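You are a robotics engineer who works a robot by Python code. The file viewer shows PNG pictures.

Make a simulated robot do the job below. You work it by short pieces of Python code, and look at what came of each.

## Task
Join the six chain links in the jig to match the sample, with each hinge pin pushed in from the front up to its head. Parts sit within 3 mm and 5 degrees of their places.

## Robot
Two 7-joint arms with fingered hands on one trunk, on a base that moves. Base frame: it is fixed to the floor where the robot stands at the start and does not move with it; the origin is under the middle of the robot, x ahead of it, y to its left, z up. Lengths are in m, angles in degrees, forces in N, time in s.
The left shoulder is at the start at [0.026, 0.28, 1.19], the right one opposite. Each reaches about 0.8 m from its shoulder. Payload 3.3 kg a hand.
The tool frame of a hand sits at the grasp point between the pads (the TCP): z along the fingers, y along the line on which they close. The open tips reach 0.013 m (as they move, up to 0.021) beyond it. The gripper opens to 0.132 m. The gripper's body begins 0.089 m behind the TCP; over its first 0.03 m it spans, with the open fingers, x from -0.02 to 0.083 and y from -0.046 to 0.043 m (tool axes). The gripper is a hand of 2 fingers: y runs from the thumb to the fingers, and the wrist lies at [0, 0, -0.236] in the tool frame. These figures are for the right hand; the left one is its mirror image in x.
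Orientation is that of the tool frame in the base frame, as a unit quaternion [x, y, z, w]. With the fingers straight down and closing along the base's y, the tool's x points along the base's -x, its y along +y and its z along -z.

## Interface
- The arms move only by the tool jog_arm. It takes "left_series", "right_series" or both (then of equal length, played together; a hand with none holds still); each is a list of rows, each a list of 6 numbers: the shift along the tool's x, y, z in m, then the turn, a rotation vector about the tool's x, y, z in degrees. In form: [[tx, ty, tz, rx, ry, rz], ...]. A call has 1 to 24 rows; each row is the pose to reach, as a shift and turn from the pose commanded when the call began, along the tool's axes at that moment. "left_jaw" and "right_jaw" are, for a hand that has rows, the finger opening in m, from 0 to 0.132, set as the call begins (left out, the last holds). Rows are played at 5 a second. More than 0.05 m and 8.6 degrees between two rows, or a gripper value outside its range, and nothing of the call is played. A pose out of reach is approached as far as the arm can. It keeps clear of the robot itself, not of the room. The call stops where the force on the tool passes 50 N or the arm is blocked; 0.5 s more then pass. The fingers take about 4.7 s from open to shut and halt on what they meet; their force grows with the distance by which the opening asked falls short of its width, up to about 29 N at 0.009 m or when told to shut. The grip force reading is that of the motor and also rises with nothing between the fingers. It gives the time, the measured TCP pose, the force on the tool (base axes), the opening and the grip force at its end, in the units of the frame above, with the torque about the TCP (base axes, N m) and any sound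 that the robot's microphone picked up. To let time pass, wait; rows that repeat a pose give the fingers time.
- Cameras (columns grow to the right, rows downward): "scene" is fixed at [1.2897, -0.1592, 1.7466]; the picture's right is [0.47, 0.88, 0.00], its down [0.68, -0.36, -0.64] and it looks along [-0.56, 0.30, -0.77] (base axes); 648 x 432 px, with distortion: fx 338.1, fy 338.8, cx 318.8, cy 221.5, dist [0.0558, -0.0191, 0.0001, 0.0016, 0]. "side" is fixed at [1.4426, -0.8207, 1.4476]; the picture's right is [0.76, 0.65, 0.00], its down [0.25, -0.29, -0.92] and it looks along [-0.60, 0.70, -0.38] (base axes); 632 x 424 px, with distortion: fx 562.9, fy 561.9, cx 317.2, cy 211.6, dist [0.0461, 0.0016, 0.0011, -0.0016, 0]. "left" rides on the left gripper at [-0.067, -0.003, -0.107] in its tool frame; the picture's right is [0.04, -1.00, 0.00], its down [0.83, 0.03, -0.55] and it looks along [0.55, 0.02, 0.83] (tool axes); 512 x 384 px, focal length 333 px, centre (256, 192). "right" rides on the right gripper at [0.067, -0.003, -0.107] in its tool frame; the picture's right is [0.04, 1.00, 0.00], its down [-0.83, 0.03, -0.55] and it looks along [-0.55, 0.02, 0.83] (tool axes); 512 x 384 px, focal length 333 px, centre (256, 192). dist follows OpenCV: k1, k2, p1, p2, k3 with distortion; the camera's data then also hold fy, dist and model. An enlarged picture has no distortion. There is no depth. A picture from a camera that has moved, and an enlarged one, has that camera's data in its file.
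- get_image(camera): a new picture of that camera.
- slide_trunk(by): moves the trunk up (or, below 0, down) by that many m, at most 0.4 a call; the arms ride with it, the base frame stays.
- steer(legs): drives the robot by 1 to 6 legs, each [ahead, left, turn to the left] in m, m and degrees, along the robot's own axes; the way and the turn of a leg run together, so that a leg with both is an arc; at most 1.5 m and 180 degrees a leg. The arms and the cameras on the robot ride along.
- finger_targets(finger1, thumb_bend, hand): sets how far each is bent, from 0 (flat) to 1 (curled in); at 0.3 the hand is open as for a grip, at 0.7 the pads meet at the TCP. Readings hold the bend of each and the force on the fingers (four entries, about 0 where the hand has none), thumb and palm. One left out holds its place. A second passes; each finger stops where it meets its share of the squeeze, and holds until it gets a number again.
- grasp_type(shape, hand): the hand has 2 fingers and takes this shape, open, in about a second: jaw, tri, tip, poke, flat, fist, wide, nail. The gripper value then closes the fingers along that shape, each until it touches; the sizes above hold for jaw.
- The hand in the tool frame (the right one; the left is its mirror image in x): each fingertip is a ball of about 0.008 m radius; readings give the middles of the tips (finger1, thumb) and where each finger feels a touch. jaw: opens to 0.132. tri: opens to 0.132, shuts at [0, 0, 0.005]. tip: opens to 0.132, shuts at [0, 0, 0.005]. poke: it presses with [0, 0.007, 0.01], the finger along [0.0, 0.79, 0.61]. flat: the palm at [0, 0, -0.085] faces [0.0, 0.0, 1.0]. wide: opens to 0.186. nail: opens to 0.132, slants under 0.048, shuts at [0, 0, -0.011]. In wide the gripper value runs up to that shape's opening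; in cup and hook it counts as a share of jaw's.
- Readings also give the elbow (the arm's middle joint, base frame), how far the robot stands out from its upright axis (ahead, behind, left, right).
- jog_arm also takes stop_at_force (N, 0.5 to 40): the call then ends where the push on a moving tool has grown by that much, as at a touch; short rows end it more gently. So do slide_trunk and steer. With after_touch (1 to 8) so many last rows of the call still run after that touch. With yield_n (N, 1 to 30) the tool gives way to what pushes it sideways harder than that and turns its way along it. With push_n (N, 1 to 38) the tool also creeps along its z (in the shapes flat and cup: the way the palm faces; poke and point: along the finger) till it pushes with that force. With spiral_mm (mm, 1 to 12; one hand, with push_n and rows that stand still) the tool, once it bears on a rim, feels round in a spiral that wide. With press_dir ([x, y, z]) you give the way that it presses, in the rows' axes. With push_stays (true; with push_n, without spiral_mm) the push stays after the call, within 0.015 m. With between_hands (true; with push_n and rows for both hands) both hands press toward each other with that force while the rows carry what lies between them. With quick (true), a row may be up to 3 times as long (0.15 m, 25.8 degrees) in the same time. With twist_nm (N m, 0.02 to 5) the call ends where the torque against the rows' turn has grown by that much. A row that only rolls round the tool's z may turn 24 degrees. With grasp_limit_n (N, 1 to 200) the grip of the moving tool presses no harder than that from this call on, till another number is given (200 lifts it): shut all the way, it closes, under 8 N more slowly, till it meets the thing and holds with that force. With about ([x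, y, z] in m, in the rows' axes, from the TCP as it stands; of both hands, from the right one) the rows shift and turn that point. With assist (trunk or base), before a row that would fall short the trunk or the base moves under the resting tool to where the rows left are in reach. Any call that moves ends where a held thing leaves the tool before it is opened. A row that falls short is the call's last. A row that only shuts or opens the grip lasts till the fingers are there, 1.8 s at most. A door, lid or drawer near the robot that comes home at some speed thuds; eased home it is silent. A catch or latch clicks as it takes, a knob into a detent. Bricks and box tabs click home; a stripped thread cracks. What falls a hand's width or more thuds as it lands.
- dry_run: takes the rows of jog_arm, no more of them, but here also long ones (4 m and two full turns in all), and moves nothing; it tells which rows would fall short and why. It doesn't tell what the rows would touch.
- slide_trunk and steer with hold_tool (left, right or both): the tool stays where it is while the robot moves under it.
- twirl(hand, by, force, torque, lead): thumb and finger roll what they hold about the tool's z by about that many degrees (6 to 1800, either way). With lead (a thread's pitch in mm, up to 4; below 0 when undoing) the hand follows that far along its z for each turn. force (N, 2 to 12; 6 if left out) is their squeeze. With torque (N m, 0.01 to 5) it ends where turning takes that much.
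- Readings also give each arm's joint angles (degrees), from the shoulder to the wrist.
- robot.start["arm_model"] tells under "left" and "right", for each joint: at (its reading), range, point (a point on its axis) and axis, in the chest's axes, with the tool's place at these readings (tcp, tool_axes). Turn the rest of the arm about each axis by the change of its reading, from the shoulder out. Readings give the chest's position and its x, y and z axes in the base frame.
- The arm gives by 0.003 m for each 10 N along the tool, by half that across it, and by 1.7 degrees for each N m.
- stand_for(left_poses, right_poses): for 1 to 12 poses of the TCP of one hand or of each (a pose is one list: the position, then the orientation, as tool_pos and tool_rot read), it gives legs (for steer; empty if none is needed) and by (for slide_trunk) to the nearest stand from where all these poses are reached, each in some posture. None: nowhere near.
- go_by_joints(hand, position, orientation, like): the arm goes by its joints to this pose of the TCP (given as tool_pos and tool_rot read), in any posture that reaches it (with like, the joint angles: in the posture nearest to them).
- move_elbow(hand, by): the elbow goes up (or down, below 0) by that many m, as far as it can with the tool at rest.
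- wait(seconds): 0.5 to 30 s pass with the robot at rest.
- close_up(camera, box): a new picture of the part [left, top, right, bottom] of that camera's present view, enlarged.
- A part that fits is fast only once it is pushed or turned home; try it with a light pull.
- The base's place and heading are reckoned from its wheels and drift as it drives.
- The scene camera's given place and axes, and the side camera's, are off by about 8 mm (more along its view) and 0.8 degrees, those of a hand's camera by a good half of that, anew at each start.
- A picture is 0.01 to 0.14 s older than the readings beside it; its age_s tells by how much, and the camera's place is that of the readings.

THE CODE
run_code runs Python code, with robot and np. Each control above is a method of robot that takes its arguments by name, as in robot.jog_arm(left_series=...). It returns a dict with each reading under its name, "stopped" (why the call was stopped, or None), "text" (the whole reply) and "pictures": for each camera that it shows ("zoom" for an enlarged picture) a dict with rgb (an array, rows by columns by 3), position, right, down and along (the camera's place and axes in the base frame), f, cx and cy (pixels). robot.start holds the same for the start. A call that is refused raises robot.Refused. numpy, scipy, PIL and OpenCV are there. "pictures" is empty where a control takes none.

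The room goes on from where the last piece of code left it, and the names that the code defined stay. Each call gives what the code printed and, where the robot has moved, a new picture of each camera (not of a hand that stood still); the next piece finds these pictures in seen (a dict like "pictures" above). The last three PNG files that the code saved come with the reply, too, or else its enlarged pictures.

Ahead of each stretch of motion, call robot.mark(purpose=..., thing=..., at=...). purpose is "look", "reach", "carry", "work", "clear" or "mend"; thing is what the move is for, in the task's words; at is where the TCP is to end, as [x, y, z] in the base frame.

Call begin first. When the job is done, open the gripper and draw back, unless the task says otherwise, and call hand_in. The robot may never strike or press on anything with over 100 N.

Request:
begin()

```text
The code runs in /workdir/runs/start0.
t: 0.0
left_tool_pos: [0.2159, 0.4572, 1.0686]
left_tool_rot: [0.001, 1.0, 0.0, -0.001]
left_force: [0.0, -0.1, 0.9]
left_torque: [0.01, -0.01, 0.0]
left_grip_width: 0.132
left_gripper_force: 0.1
left_shape: jaw
left_bend: [0.3, 0.3]
left_finger forces: [0.0, 0.0, 0.0, 0.0, 0.0, 0.1]
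left_fingertips: [[-0.0003, 0.0741, 0.0053], [-0.0002, -0.0748, 0.005]]
left_joint angles: [142.3, -13.7, 92.8, 130.7, 59.6, 42.0, -127.6]
left_elbow: [0.2103, 0.2399, 1.4142]
right_tool_pos: [0.2538, -0.1254, 1.1391]
right_tool_rot: [0.0, 1.0, -0.002, 0.0]
right_force: [0.5, 0.9, 0.6]
right_torque: [-0.02, 0.0, 0.0]
right_grip_width: 0.132
right_gripper_force: 0.0
right_shape: jaw
right_bend: [0.3, 0.3]
right_finger forces: [0.0, 0.0, 0.0, 0.1, 0.0, 0.1]
right_fingertips: [[-0.0001, 0.0738, 0.0044], [-0.0002, -0.0748, 0.0049]]
right_joint angles: [142.2, 17.1, -86.2, 115.1, -83.6, 51.5, 102.8]
right_elbow: [0.2055, -0.338, 1.4144]
trunk travel left (down, up): [-0.472, 0.289]
robot x, y, heading: [0.0019, 0.0003, 0.1]
stands out: [0.308, 0.28, 0.541, 0.392]
chest position: [0.009, -0.0, 1.1897]
chest axes: [[0.9996, 0.0, -0.0295], [0.0, 1.0, -0.0006], [0.0295, 0.0006, 0.9996]]
at 0 s; pictures: scene, right, left, side
```

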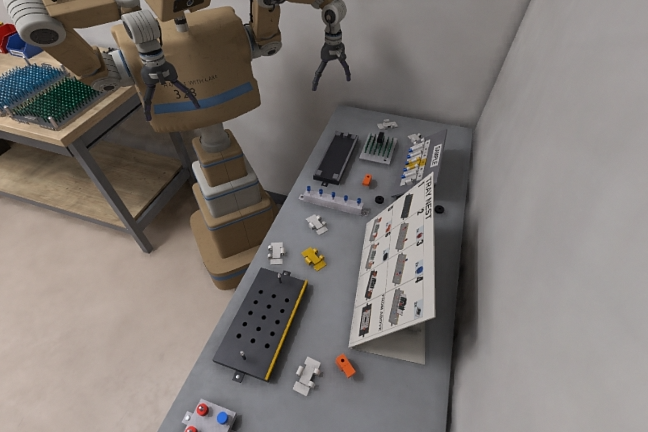

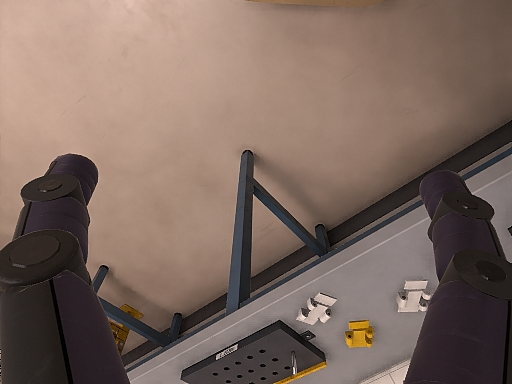

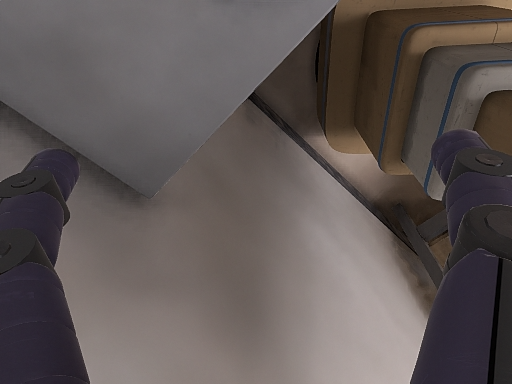

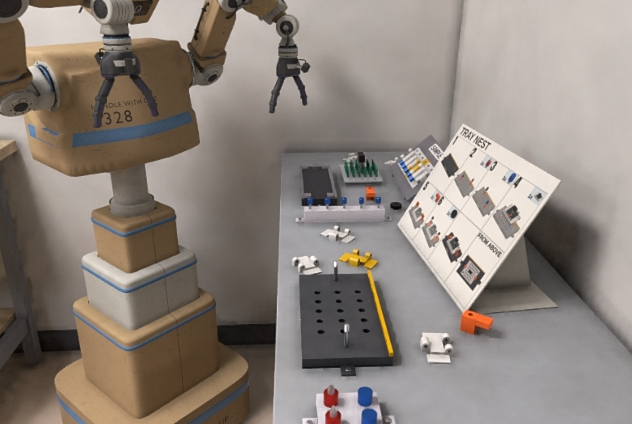

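```python
from PIL import Image
import cv2
print({k:(v if k!='pictures' else list(v)) for k,v in robot.start.items() if k!='text'})
def sv(p,name):
    Image.fromarray(p['rgb']).save(name)
z1=robot.close_up(camera='scene',box=[290,100,470,220])['pictures']['zoom']
print({k:(v if k!='rgb' else v.shape) for k,v in z1.items()})
sv(z1,'z1.png')
z2=robot.close_up(camera='side',box=[280,125,460,245])['pictures']['zoom'];sv(z2,'z2.png')
z3=robot.close_up(camera='scene',box=[240,170,420,290])['pictures']['zoom'];sv(z3,'z3.png')
```

```text
{'stopped': None, 't': 0.0, 'left_tool_pos': [0.2159, 0.4572, 1.0686], 'left_tool_rot': [0.001, 1.0, 0.0, -0.001], 'left_force': [0.0, -0.1, 0.9], 'left_torque': [0.01, -0.01, 0.0], 'left_grip_width': 0.132, 'left_gripper_force': 0.1, 'left_shape': 'jaw', 'left_bend': [0.3, 0.3], 'left_finger forces': [0.0, 0.0, 0.0, 0.0, 0.0, 0.1], 'left_fingertips': [[-0.0003, 0.0741, 0.0053], [-0.0002, -0.0748, 0.005]], 'left_joint angles': [142.3, -13.7, 92.8, 130.7, 59.6, 42.0, -127.6], 'left_elbow': [0.2103, 0.2399, 1.4142], 'right_tool_pos': [0.2538, -0.1254, 1.1391], 'right_tool_rot': [0.0, 1.0, -0.002, 0.0], 'right_force': [0.5, 0.9, 0.6], 'right_torque': [-0.02, 0.0, 0.0], 'right_grip_width': 0.132, 'right_gripper_force': 0.0, 'right_shape': 'jaw', 'right_bend': [0.3, 0.3], 'right_finger forces': [0.0, 0.0, 0.0, 0.1, 0.0, 0.1], 'right_fingertips': [[-0.0001, 0.0738, 0.0044], [-0.0002, -0.0748, 0.0049]], 'right_joint angles': [142.2, 17.1, -86.2, 115.1, -83.6, 51.5, 102.8], 'right_elbow': [0.2055, -0.338, 1.4144], 'trunk travel left (down, up)': [-0.472, 0.289], 'robot x, y, heading': [0.0019, 0.0003, 0.1], 'stands out': [0.308, 0.28, 0.541, 0.392], 'chest position': [0.009, -0.0, 1.1897], 'chest axes': [[0.9996, 0.0, -0.0295], [0.0, 1.0, -0.0006], [0.0295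, 0.0006, 0.9996]], 'pictures': ['scene', 'right', 'left', 'side'], 'arm_model': {'left': {'at': [142.3, -13.74, 92.82, 130.71, 59.63, 41.98, -127.61], 'range': [[-66.0, 170.0], [-23.0, 147.0], [-147.0, 147.0], [2.0, 144.0], [-84.0, 84.0], [-115.0, 115.0], [-172.0, 172.0]], 'point': [[0.0167, 0.2134, 0.001], [0.0167, 0.2795, 0.001], [0.0684, 0.2587, 0.0683], [0.1943, 0.2377, 0.2298], [0.1614, 0.4268, 0.1736], [0.2005, 0.4558, 0.1222], [0.2022, 0.4559, 0.0672]], 'axis': [[0.0, -1.0, -0.0006], [-0.7929, -0.0004, 0.6093], [-0.5919, 0.2379, -0.7701], [-0.7848, 0.0474, 0.6179], [-0.5684, -0.4524, -0.6872], [-0.6098, 0.7923, -0.0172], [-0.0304, -0.0017, 0.9995]], 'slides': [False, False, False, False, False, False, False], 'tcp': [0.2077, 0.4562, -0.1141], 'tool_axes': [[-0.9995, 0.0003, -0.0304], [0.0002, 1.0, 0.0017], [0.0304, 0.0017, -0.9995]]}, 'right': {'at': [142.19, 17.08, -86.23, 115.08, -83.58, 51.51, 102.84], 'range': [[-66.0, 170.0], [-23.0, 147.0], [-147.0, 147.0], [2.0, 144.0], [-84.0, 84.0], [-115.0, 115.0], [-172.0, 172.0]], 'point': [[0.0167, -0.2149, 0.0008], [0.0167, -0.2809, 0.0007], [0.0677, -0.3066, 0.0668], [0.1903, -0.3396, 0.2288], [0.1806, -0.1399, 0.2369], [0.2359, -0.1277, 0.1945], [0.2376, -0.1277, 0.1395]], 'axis': [[0.0, -1.0, -0.0006], [0.7918, 0.0004, -0.6108], [0.5839, -0.2941, 0.7567], [-0.8018, -0.0632, 0.5942], [0.5827, 0.1378, 0.8009], [-0.2213, 0.9752, -0.0068], [0.0307, 0.0, -0.9995]], 'slides': [False, False, False, False, False, False, False], 'tcp': [0.2432, -0.1277, -0.0418], 'tool_axes': [[-0.9995, 0.0008, -0.0307], [0.0008, 1.0, 0.0], [0.0307, 0.0, -0.9995]]}}}
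{'position': array([ 1.2897, -0.1592,  1.7466]), 'right': array([0.471 , 0.8821, 0.    ]), 'down': array([ 0.6807, -0.3635, -0.636 ]), 'along': array([-0.561 ,  0.2996, -0.7717]), 'f': 1229.8, 'cx': 104.8, 'cy': 439.8, 'age_s': 0.064, 'rgb': (436, 648, 3)}
at 0 s; pictures: z1.png, z2.png, z3.png
```

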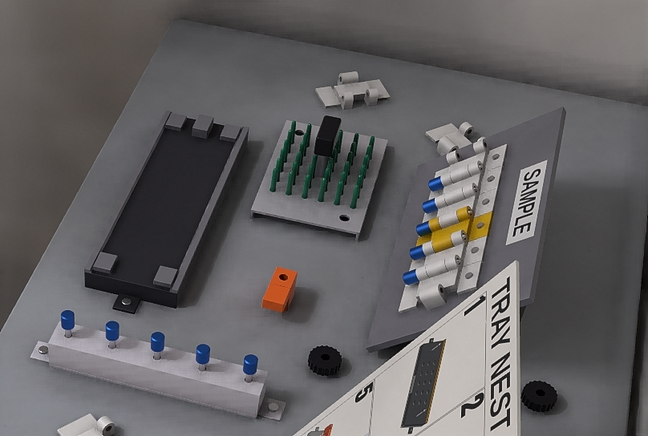

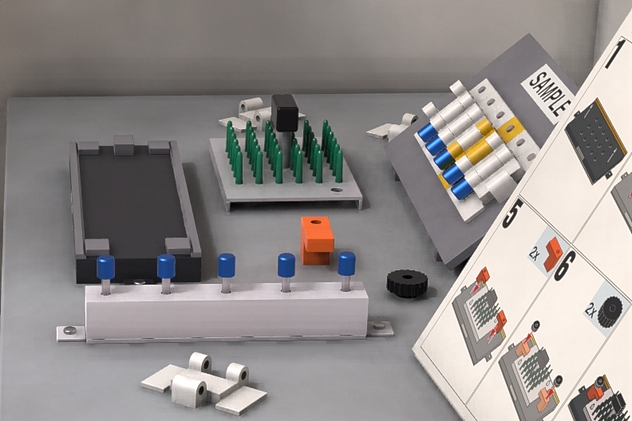

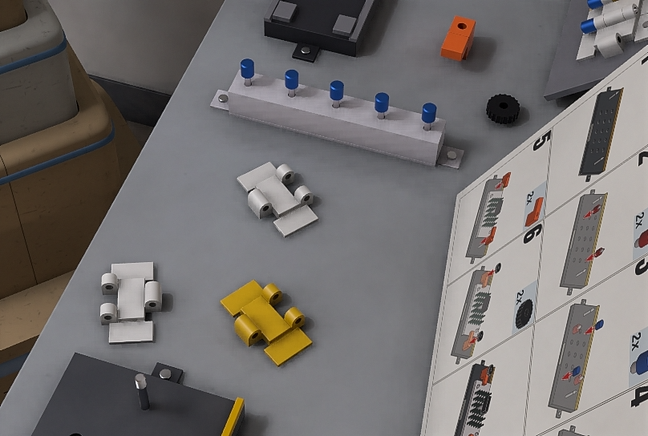

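```python
def zoom(cam,box,name=None,up=1):
    p=robot.close_up(camera=cam,box=[int(b) for b in box])['pictures']['zoom']
    if name:
        im=Image.fromarray(p['rgb'])
        if up!=1: im=im.resize((int(im.width*up),int(im.height*up)),Image.BICUBIC)
        im.save(name)
    return p
zs1=zoom('scene',[375,125,465,195],'z1.png',2)
zs2=zoom('side',[375,130,465,200],'z2.png',2)
zj1=zoom('scene',[290,122,390,192],'z3.png',2)
for z in (zs1,zs2,zj1): print({k:(v if k!='rgb' else v.shape) for k,v in z.items()})
```

```text
{'position': array([ 1.2897, -0.1592,  1.7466]), 'right': array([0.471 , 0.8821, 0.    ]), 'down': array([ 0.6807, -0.3635, -0.636 ]), 'along': array([-0.561 ,  0.2996, -0.7717]), 'f': 2123.1, 'cx': -305.0, 'cy': 600.6, 'age_s': 0.064, 'rgb': (436, 648, 3)}
{'position': array([ 1.4426, -0.8207,  1.4476]), 'right': array([0.7608, 0.649 , 0.    ]), 'down': array([ 0.2493, -0.2923, -0.9233]), 'along': array([-0.5992,  0.7024, -0.3842]), 'f': 3385.4, 'cx': -301.6, 'cy': 491.1, 'age_s': 0.079, 'rgb': (421, 632, 3)}
{'position': array([ 1.2897, -0.1592,  1.7466]), 'right': array([0.471 , 0.8821, 0.    ]), 'down': array([ 0.6807, -0.3635, -0.636 ]), 'along': array([-0.561 ,  0.2996, -0.7717]), 'f': 2123.1, 'cx': 191.5, 'cy': 620.2, 'age_s': 0.064, 'rgb': (436, 648, 3)}
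at 0 s; pictures: z1.png, z2.png, z3.png
```

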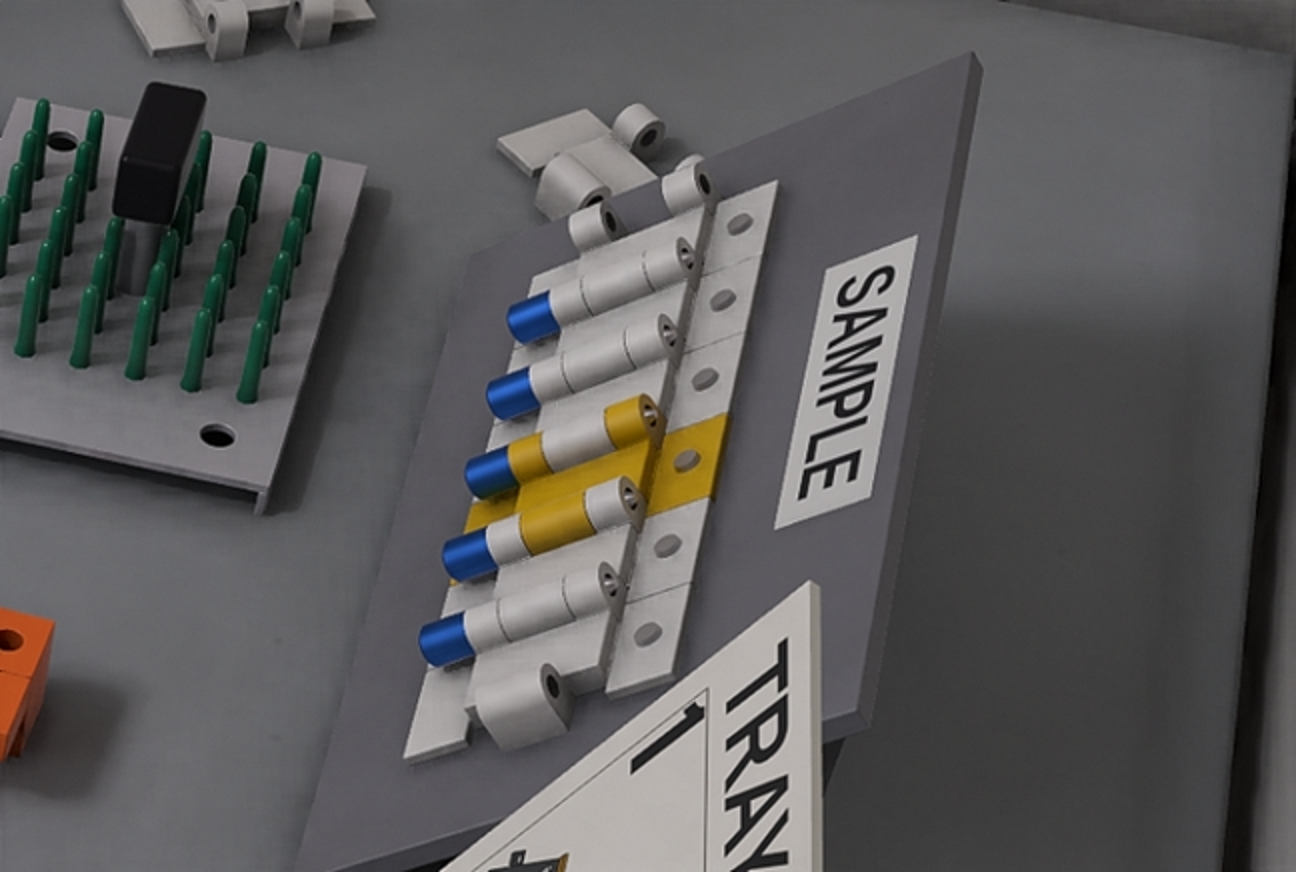

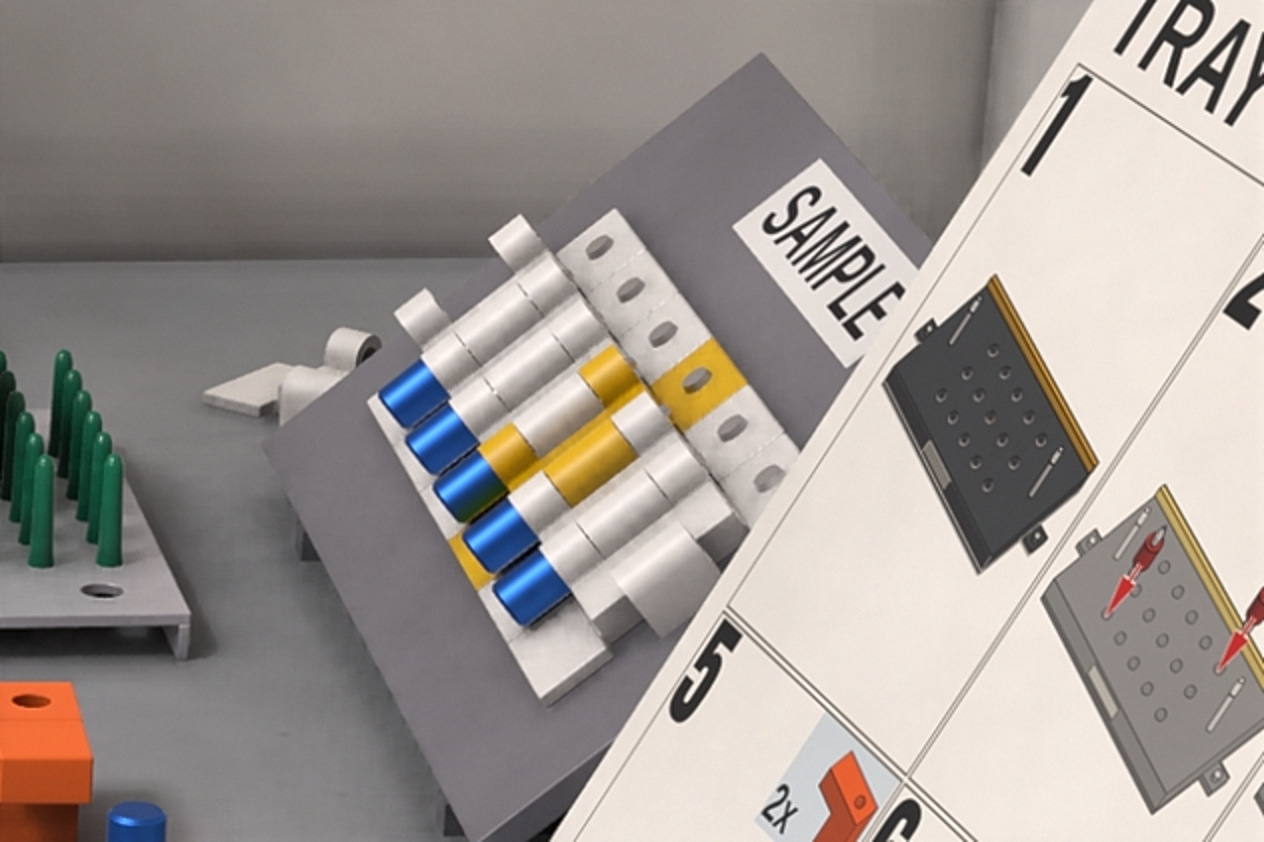

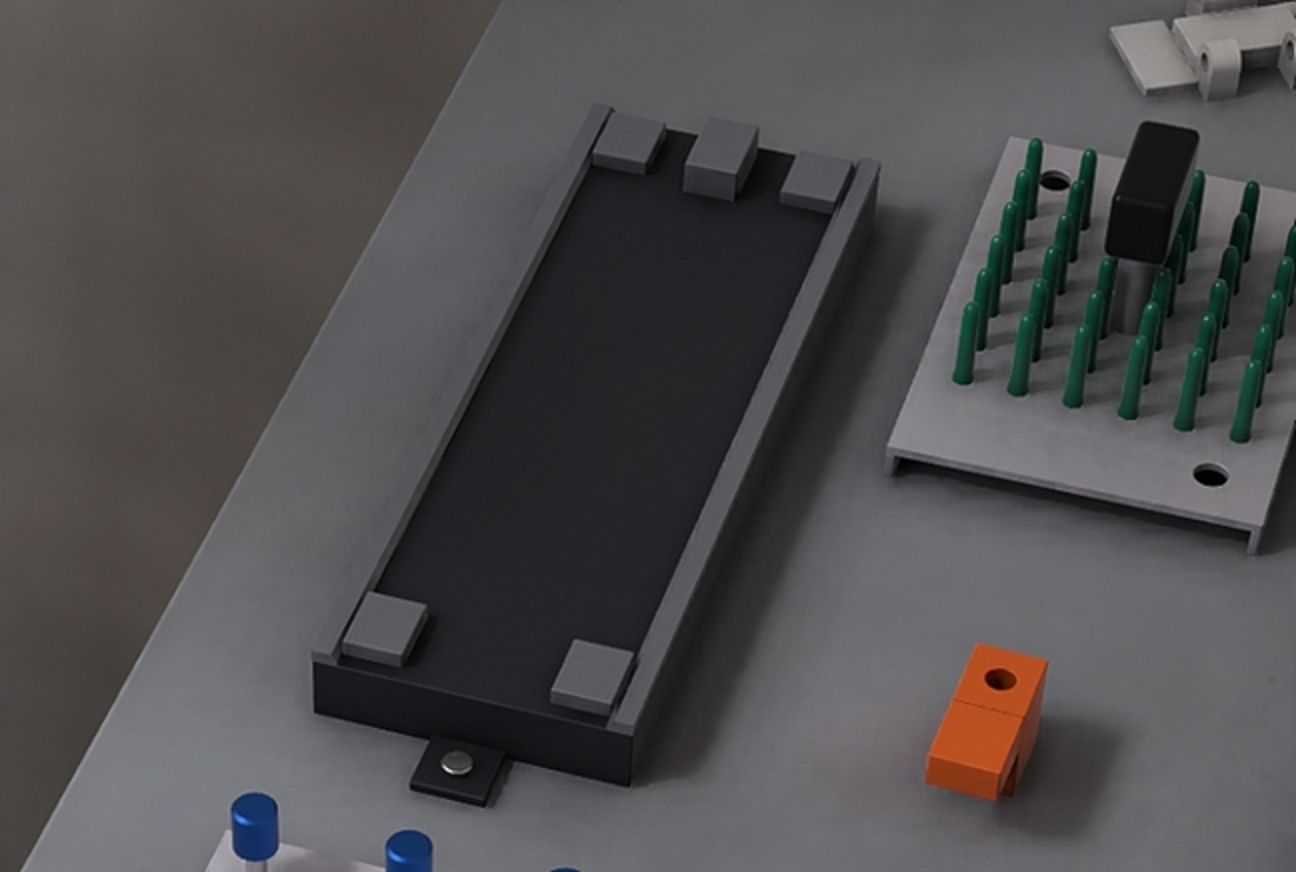

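```python
zj2=zoom('side',[292,158,392,228],'z1.png',2)
zl1=zoom('scene',[255,205,345,275],'z2.png',2)
zl2=zoom('side',[285,218,385,288],'z3.png',2)
for z in (zj2,zl1,zl2): print({k:(v if k!='rgb' else v.shape) for k,v in z.items()})
```

```text
{'position': array([ 1.4426, -0.8207,  1.4476]), 'right': array([0.7608, 0.649 , 0.    ]), 'down': array([ 0.2493, -0.2923, -0.9233]), 'along': array([-0.5992,  0.7024, -0.3842]), 'f': 3381.5, 'cx': 166.8, 'cy': 322.4, 'age_s': 0.079, 'rgb': (421, 632, 3)}
{'position': array([ 1.2897, -0.1592,  1.7466]), 'right': array([0.471 , 0.8821, 0.    ]), 'down': array([ 0.6807, -0.3635, -0.636 ]), 'along': array([-0.561 ,  0.2996, -0.7717]), 'f': 2113.3, 'cx': 441.2, 'cy': 102.8, 'age_s': 0.064, 'rgb': (436, 648, 3)}
{'position': array([ 1.4426, -0.8207,  1.4476]), 'right': array([0.7608, 0.649 , 0.    ]), 'down': array([ 0.2493, -0.2923, -0.9233]), 'along': array([-0.5992,  0.7024, -0.3842]), 'f': 3385.4, 'cx': 208.9, 'cy': -38.5, 'age_s': 0.079, 'rgb': (421, 632, 3)}
at 0 s; pictures: z1.png, z2.png, z3.png
```

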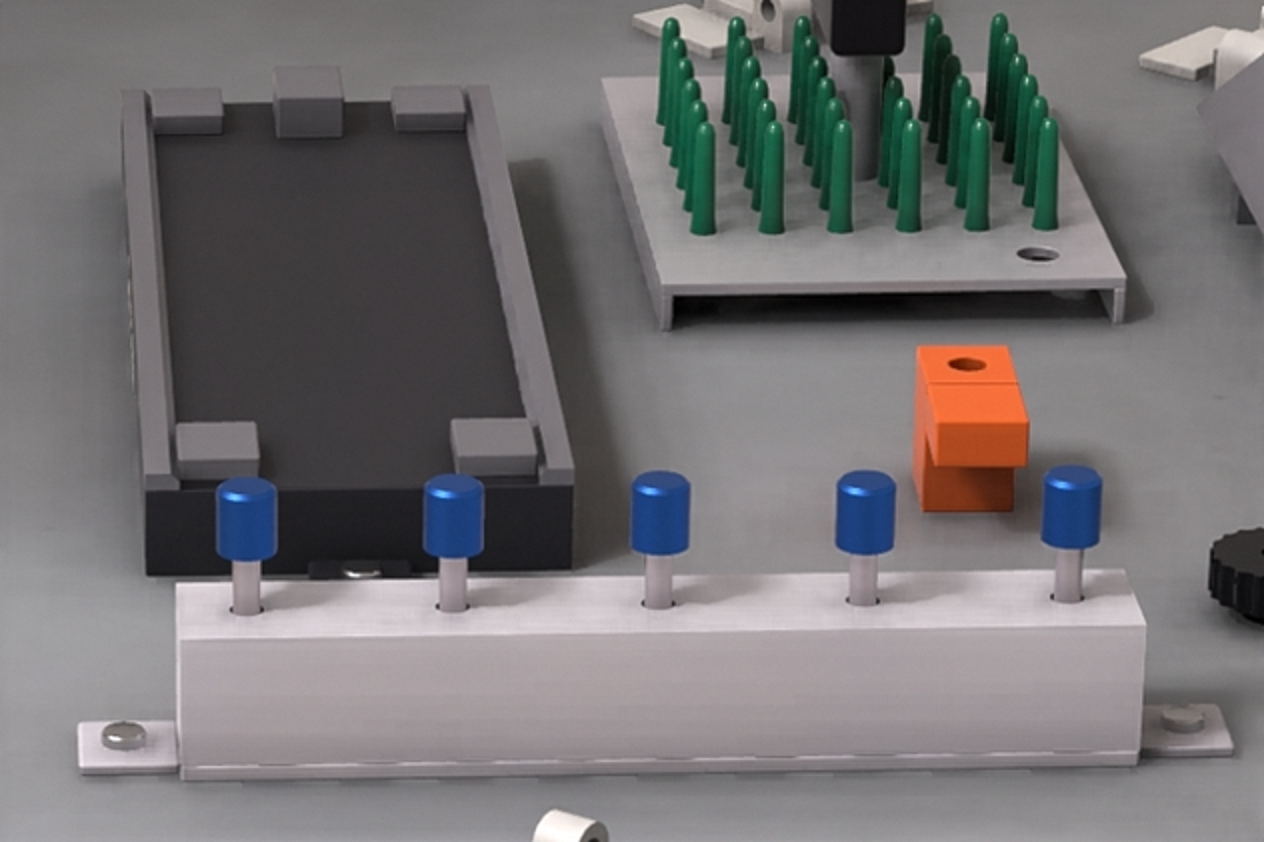

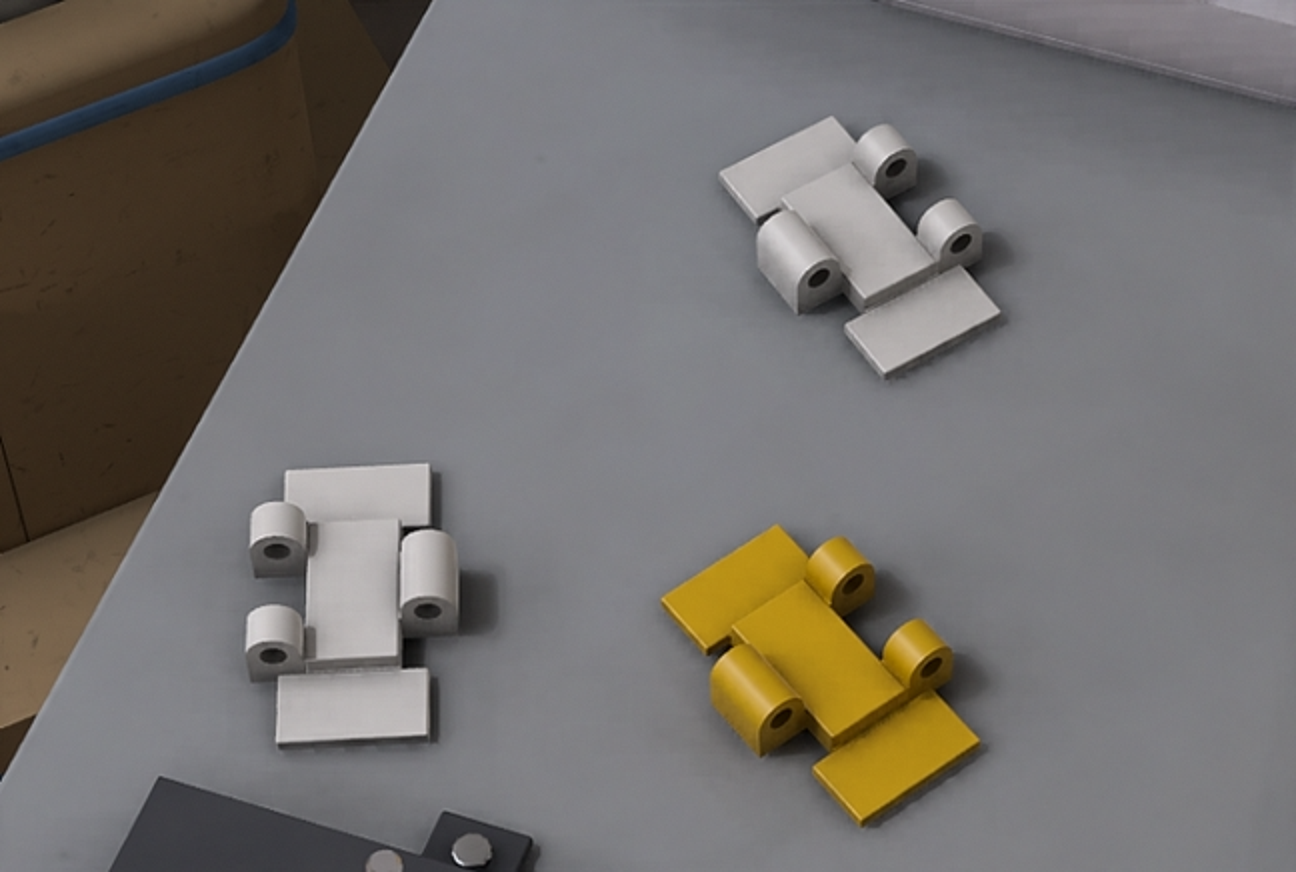

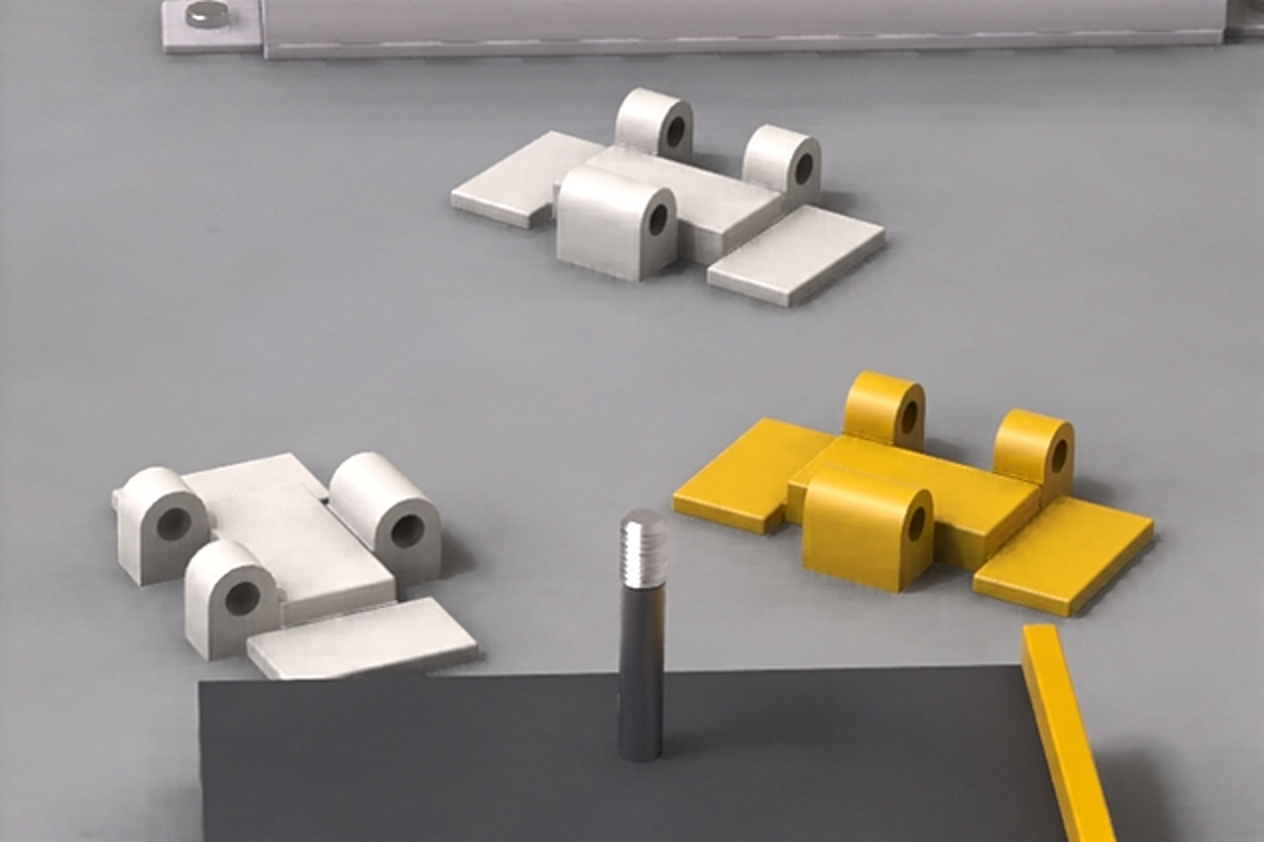

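```python
zp1=zoom('scene',[290,165,380,235],'z1.png',2)
zr1=zoom('scene',[270,340,360,410],'z2.png',2)
zf1=zoom('scene',[350,100,440,170],'z3.png',2)
for z in (zp1,zr1,zf1): print({k:(v if k!='rgb' else v.shape) for k,v in z.items()})
```

```text
{'position': array([ 1.2897, -0.1592,  1.7466]), 'right': array([0.471 , 0.8821, 0.    ]), 'down': array([ 0.6807, -0.3635, -0.636 ]), 'along': array([-0.561 ,  0.2996, -0.7717]), 'f': 2113.3, 'cx': 223.3, 'cy': 351.8, 'age_s': 0.064, 'rgb': (436, 648, 3)}
{'position': array([ 1.2897, -0.1592,  1.7466]), 'right': array([0.471 , 0.8821, 0.    ]), 'down': array([ 0.6807, -0.3635, -0.636 ]), 'along': array([-0.561 ,  0.2996, -0.7717]), 'f': 2170.8, 'cx': 348.7, 'cy': -753.6, 'age_s': 0.064, 'rgb': (436, 648, 3)}
{'position': array([ 1.2897, -0.1592,  1.7466]), 'right': array([0.471 , 0.8821, 0.    ]), 'down': array([ 0.6807, -0.3635, -0.636 ]), 'along': array([-0.561 ,  0.2996, -0.7717]), 'f': 2125.6, 'cx': -150.5, 'cy': 756.3, 'age_s': 0.064, 'rgb': (436, 648, 3)}
at 0 s; pictures: z1.png, z2.png, z3.png
```

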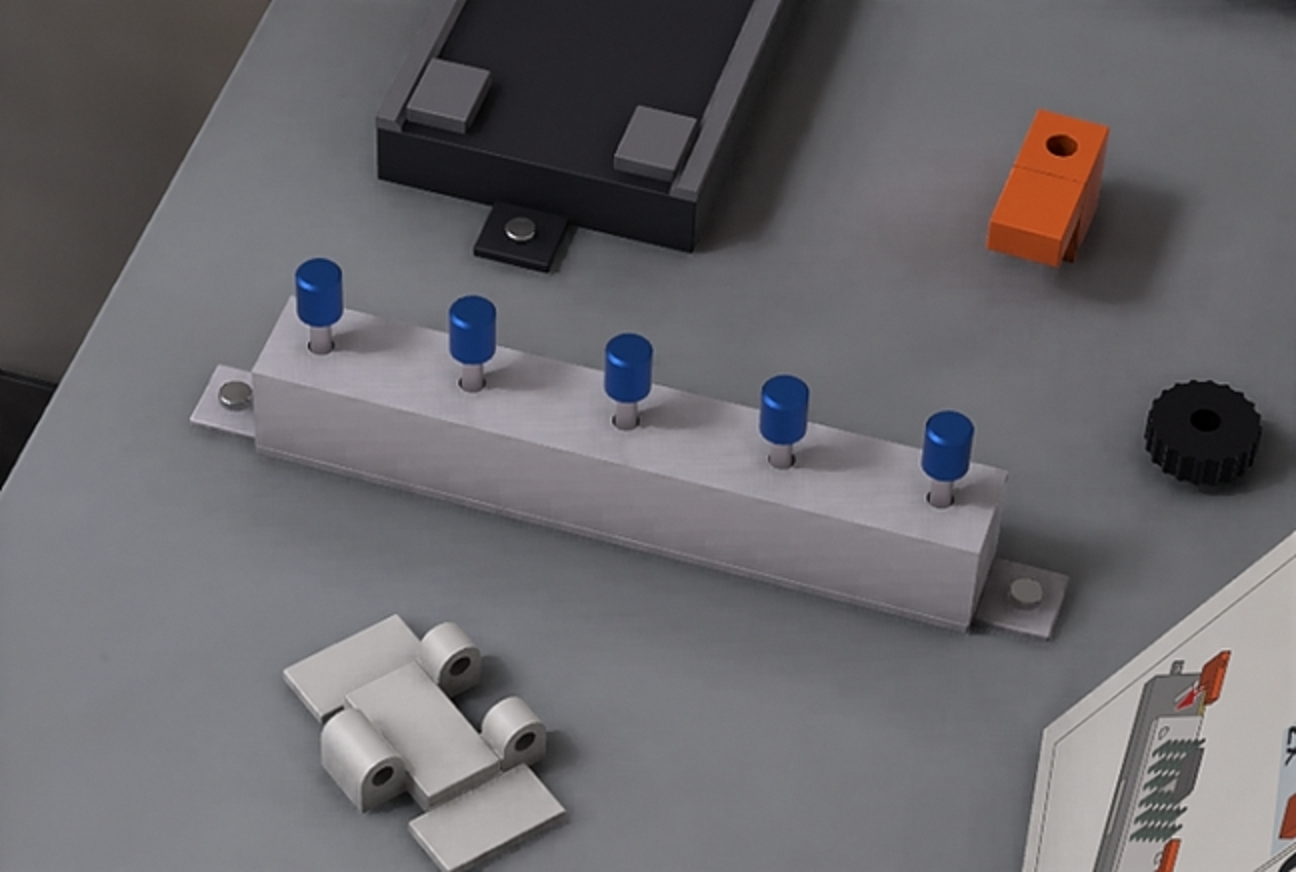

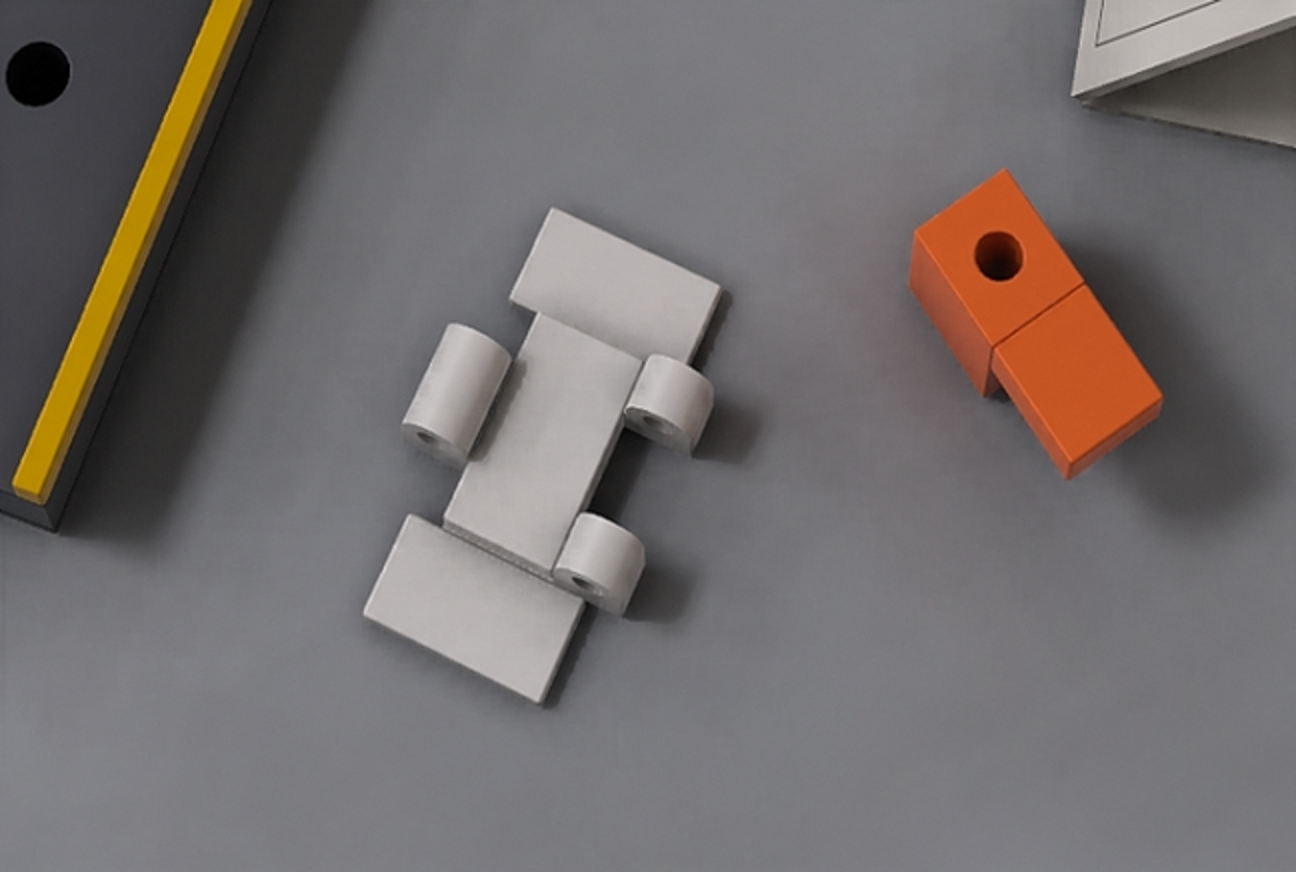

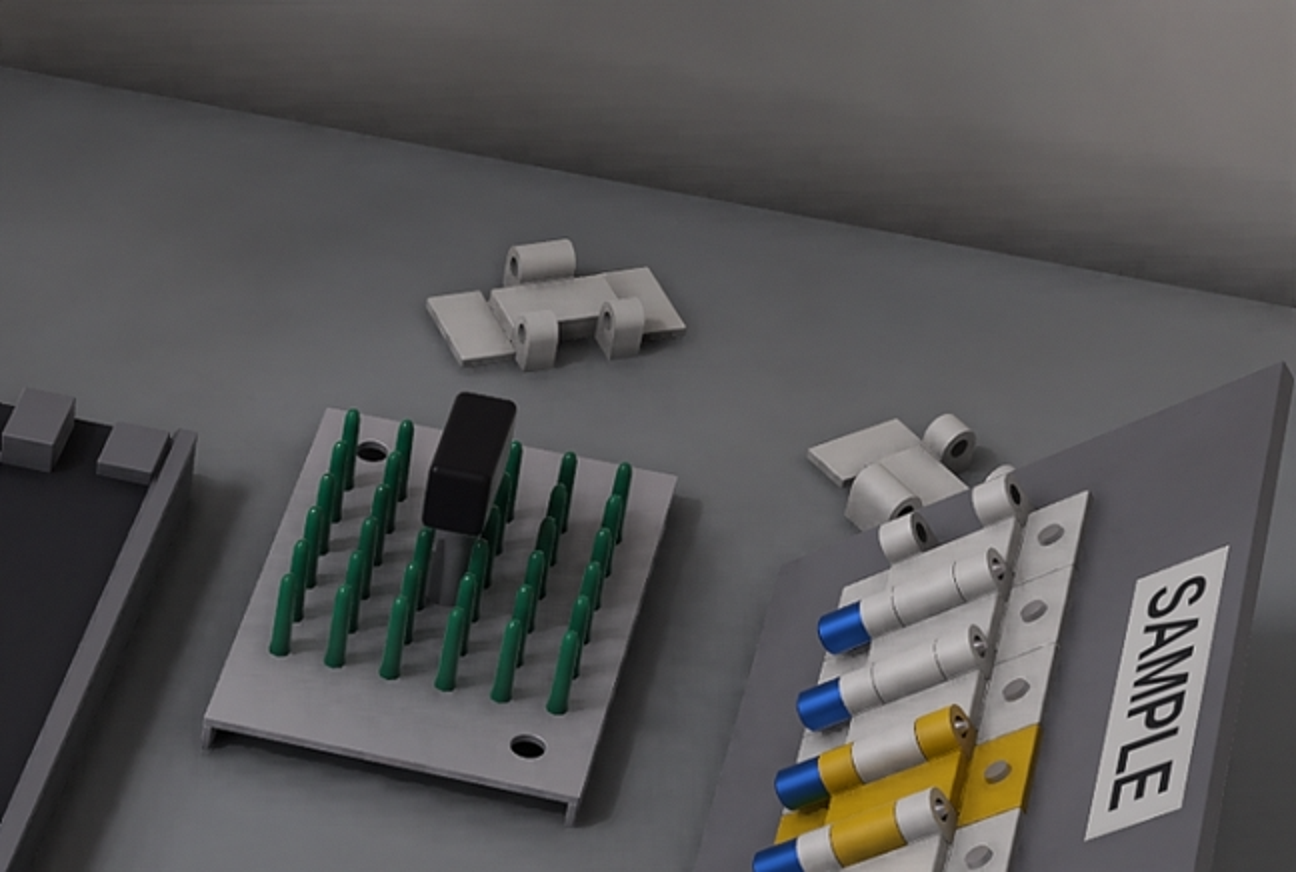

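```python
np.set_printoptions(precision=4,suppress=True,linewidth=160)
from scipy.spatial.transform import Rotation as Rot, Slerp
from scipy.optimize import least_squares
def ray(p,uv,up=1):
    u=(uv[0]+0.5)/up-0.5; v=(uv[1]+0.5)/up-0.5
    d=np.array(p['along'])+(u-p['cx'])/p['f']*np.array(p['right'])+(v-p['cy'])/p['f']*np.array(p['down'])
    return np.array(p['position']),d/np.linalg.norm(d)
def tri(rays):
    A=np.zeros((3,3));b=np.zeros(3)
    for o,d in rays:
        M=np.eye(3)-np.outer(d,d);A+=M;b+=M@o
    x=np.linalg.solve(A,b)
    return x,[np.linalg.norm(np.cross(x-o,d)) for o,d in rays]
pairs={
'pin1':((zp1,(318,272)),(zj2,(246,486))),
'pin2':((zp1,(472,309)),(zj2,(454,483))),
'pin3':((zp1,(629,347)),(zj2,(661,480))),
'pin4':((zp1,(785,389)),(zj2,(866,479))),
'pin5':((zp1,(949,424)),(zj2,(1073,474))),
'jRFb':((zj1,(315,712)),(zj2,(146,575))),
'jRBb':((zj1,(631,785)),(zj2,(572,569))),
'jRFt':((zj1,(313,653)),(zj2,(143,474))),
'jRBt':((zj1,(635,724)),(zj2,(574,468))),
'jLFt':((zj1,(594,103)),(zj2,(122,90))),
'jLBt':((zj1,(880,162)),(zj2,(489,86))),
'w1a':((zl1,(719,174)),(zl2,(451,193))),
'w1b':((zl1,(833,116)),(zl2,(552,131))),
'w1c':((zl1,(1000,311)),(zl2,(885,226))),
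'w1d':((zl1,(884,372)),(zl2,(788,292))),
'ya':((zl1,(661,599)),(zl2,(673,497))),
'yb':((zl1,(777,525)),(zl2,(764,418))),
'yc':((zl1,(979,741)),(zl2,(1153,518))),
'yd':((zl1,(862,820)),(zl2,(1070,601))),
'w2b':((zl1,(429,463)),(zl2,(291,454))),
'w2c':((zl1,(429,735)),(zl2,(477,646))),
'stud':((zl1,(384,862)),(zl2,(644,517))),
'ohole':((zj1,(1000,679)),(zj2,(966,364))),
'thole':((zj1,(1210,475)),(zj2,(1037,254))),
'samp':((zs1,(972,52)),(zs2,(761,53))),
'sampc':((zs1,(777,181)),(zs2,(614,209))),
'screw1':((zp1,(235,393)),(zj2,(123,733))),
'screw2':((zp1,(1025,591)),(zj2,(1182,716))),
}
P={}
for k,v in pairs.items():
    P[k],e=tri([ray(p,uv,2) for p,uv in v]);print(k,P[k],np.array(e)*1000)
zh1=zoom('side',[250,50,350,120],'z1.png',2)
zh2=zoom('side',[75,65,175,135],'z2.png',2)
zh3=zoom('scene',[290,30,380,100],'z3.png',2)
```

```text
pin1 [0.5388 0.2045 0.9186] [3.8549 3.8549]
pin2 [0.5715 0.2353 0.9185] [3.9957 3.9957]
pin3 [0.6041 0.2663 0.9182] [3.9988 3.9988]
pin4 [0.6376 0.2957 0.918 ] [3.989 3.989]
pin5 [0.6694 0.3281 0.9177] [4.1892 4.1892]
jRFb [0.4536 0.2665 0.8561] [3.3138 3.3138]
jRBb [0.5256 0.3354 0.8555] [3.7266 3.7266]
jRFt [0.4546 0.2653 0.8818] [2.8876 2.8876]
jRBt [0.5263 0.335  0.8811] [3.6311 3.6311]
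jLFt [0.2598 0.4736 0.8834] [2.8302 2.8302]
jLBt [0.3327 0.5415 0.883 ] [2.9246 2.9246]
w1a [0.6172 0.1523 0.8583] [3.8645 3.8645]
w1b [0.6137 0.1894 0.8586] [3.9453 3.9453]
w1c [0.6956 0.1968 0.8587] [4.1694 4.1694]
w1d [0.6987 0.1602 0.8582] [4.2145 4.2145]
ya [0.7352 0.0769 0.8572] [4.382 4.382]
yb [0.7291 0.1129 0.858 ] [4.2862 4.2862]
yc [0.8102 0.1272 0.858 ] [4.2825 4.2825]
yd [0.8164 0.0914 0.8573] [4.4822 4.4822]
w2b [0.6693 0.0424 0.858 ] [4.3694 4.3694]
w2c [0.7442 0.0086 0.8568] [4.3061 4.3061]
stud [ 0.8089 -0.0255  0.9189] [4.7182 4.7182]
ohole [0.5666 0.4349 0.8885] [3.5282 3.5282]
thole [0.5023 0.5582 0.8687] [3.1484 3.1484]
samp [0.5644 0.7701 0.9795] [3.2181 3.2181]
sampc [0.5561 0.7127 0.9471] [3.1818 3.1818]
screw1 [0.5184 0.1864 0.8605] [3.7624 3.7624]
screw2 [0.6889 0.3468 0.8594] [3.9163 3.9163]
at 0 s; pictures: z1.png, z2.png, z3.png
```

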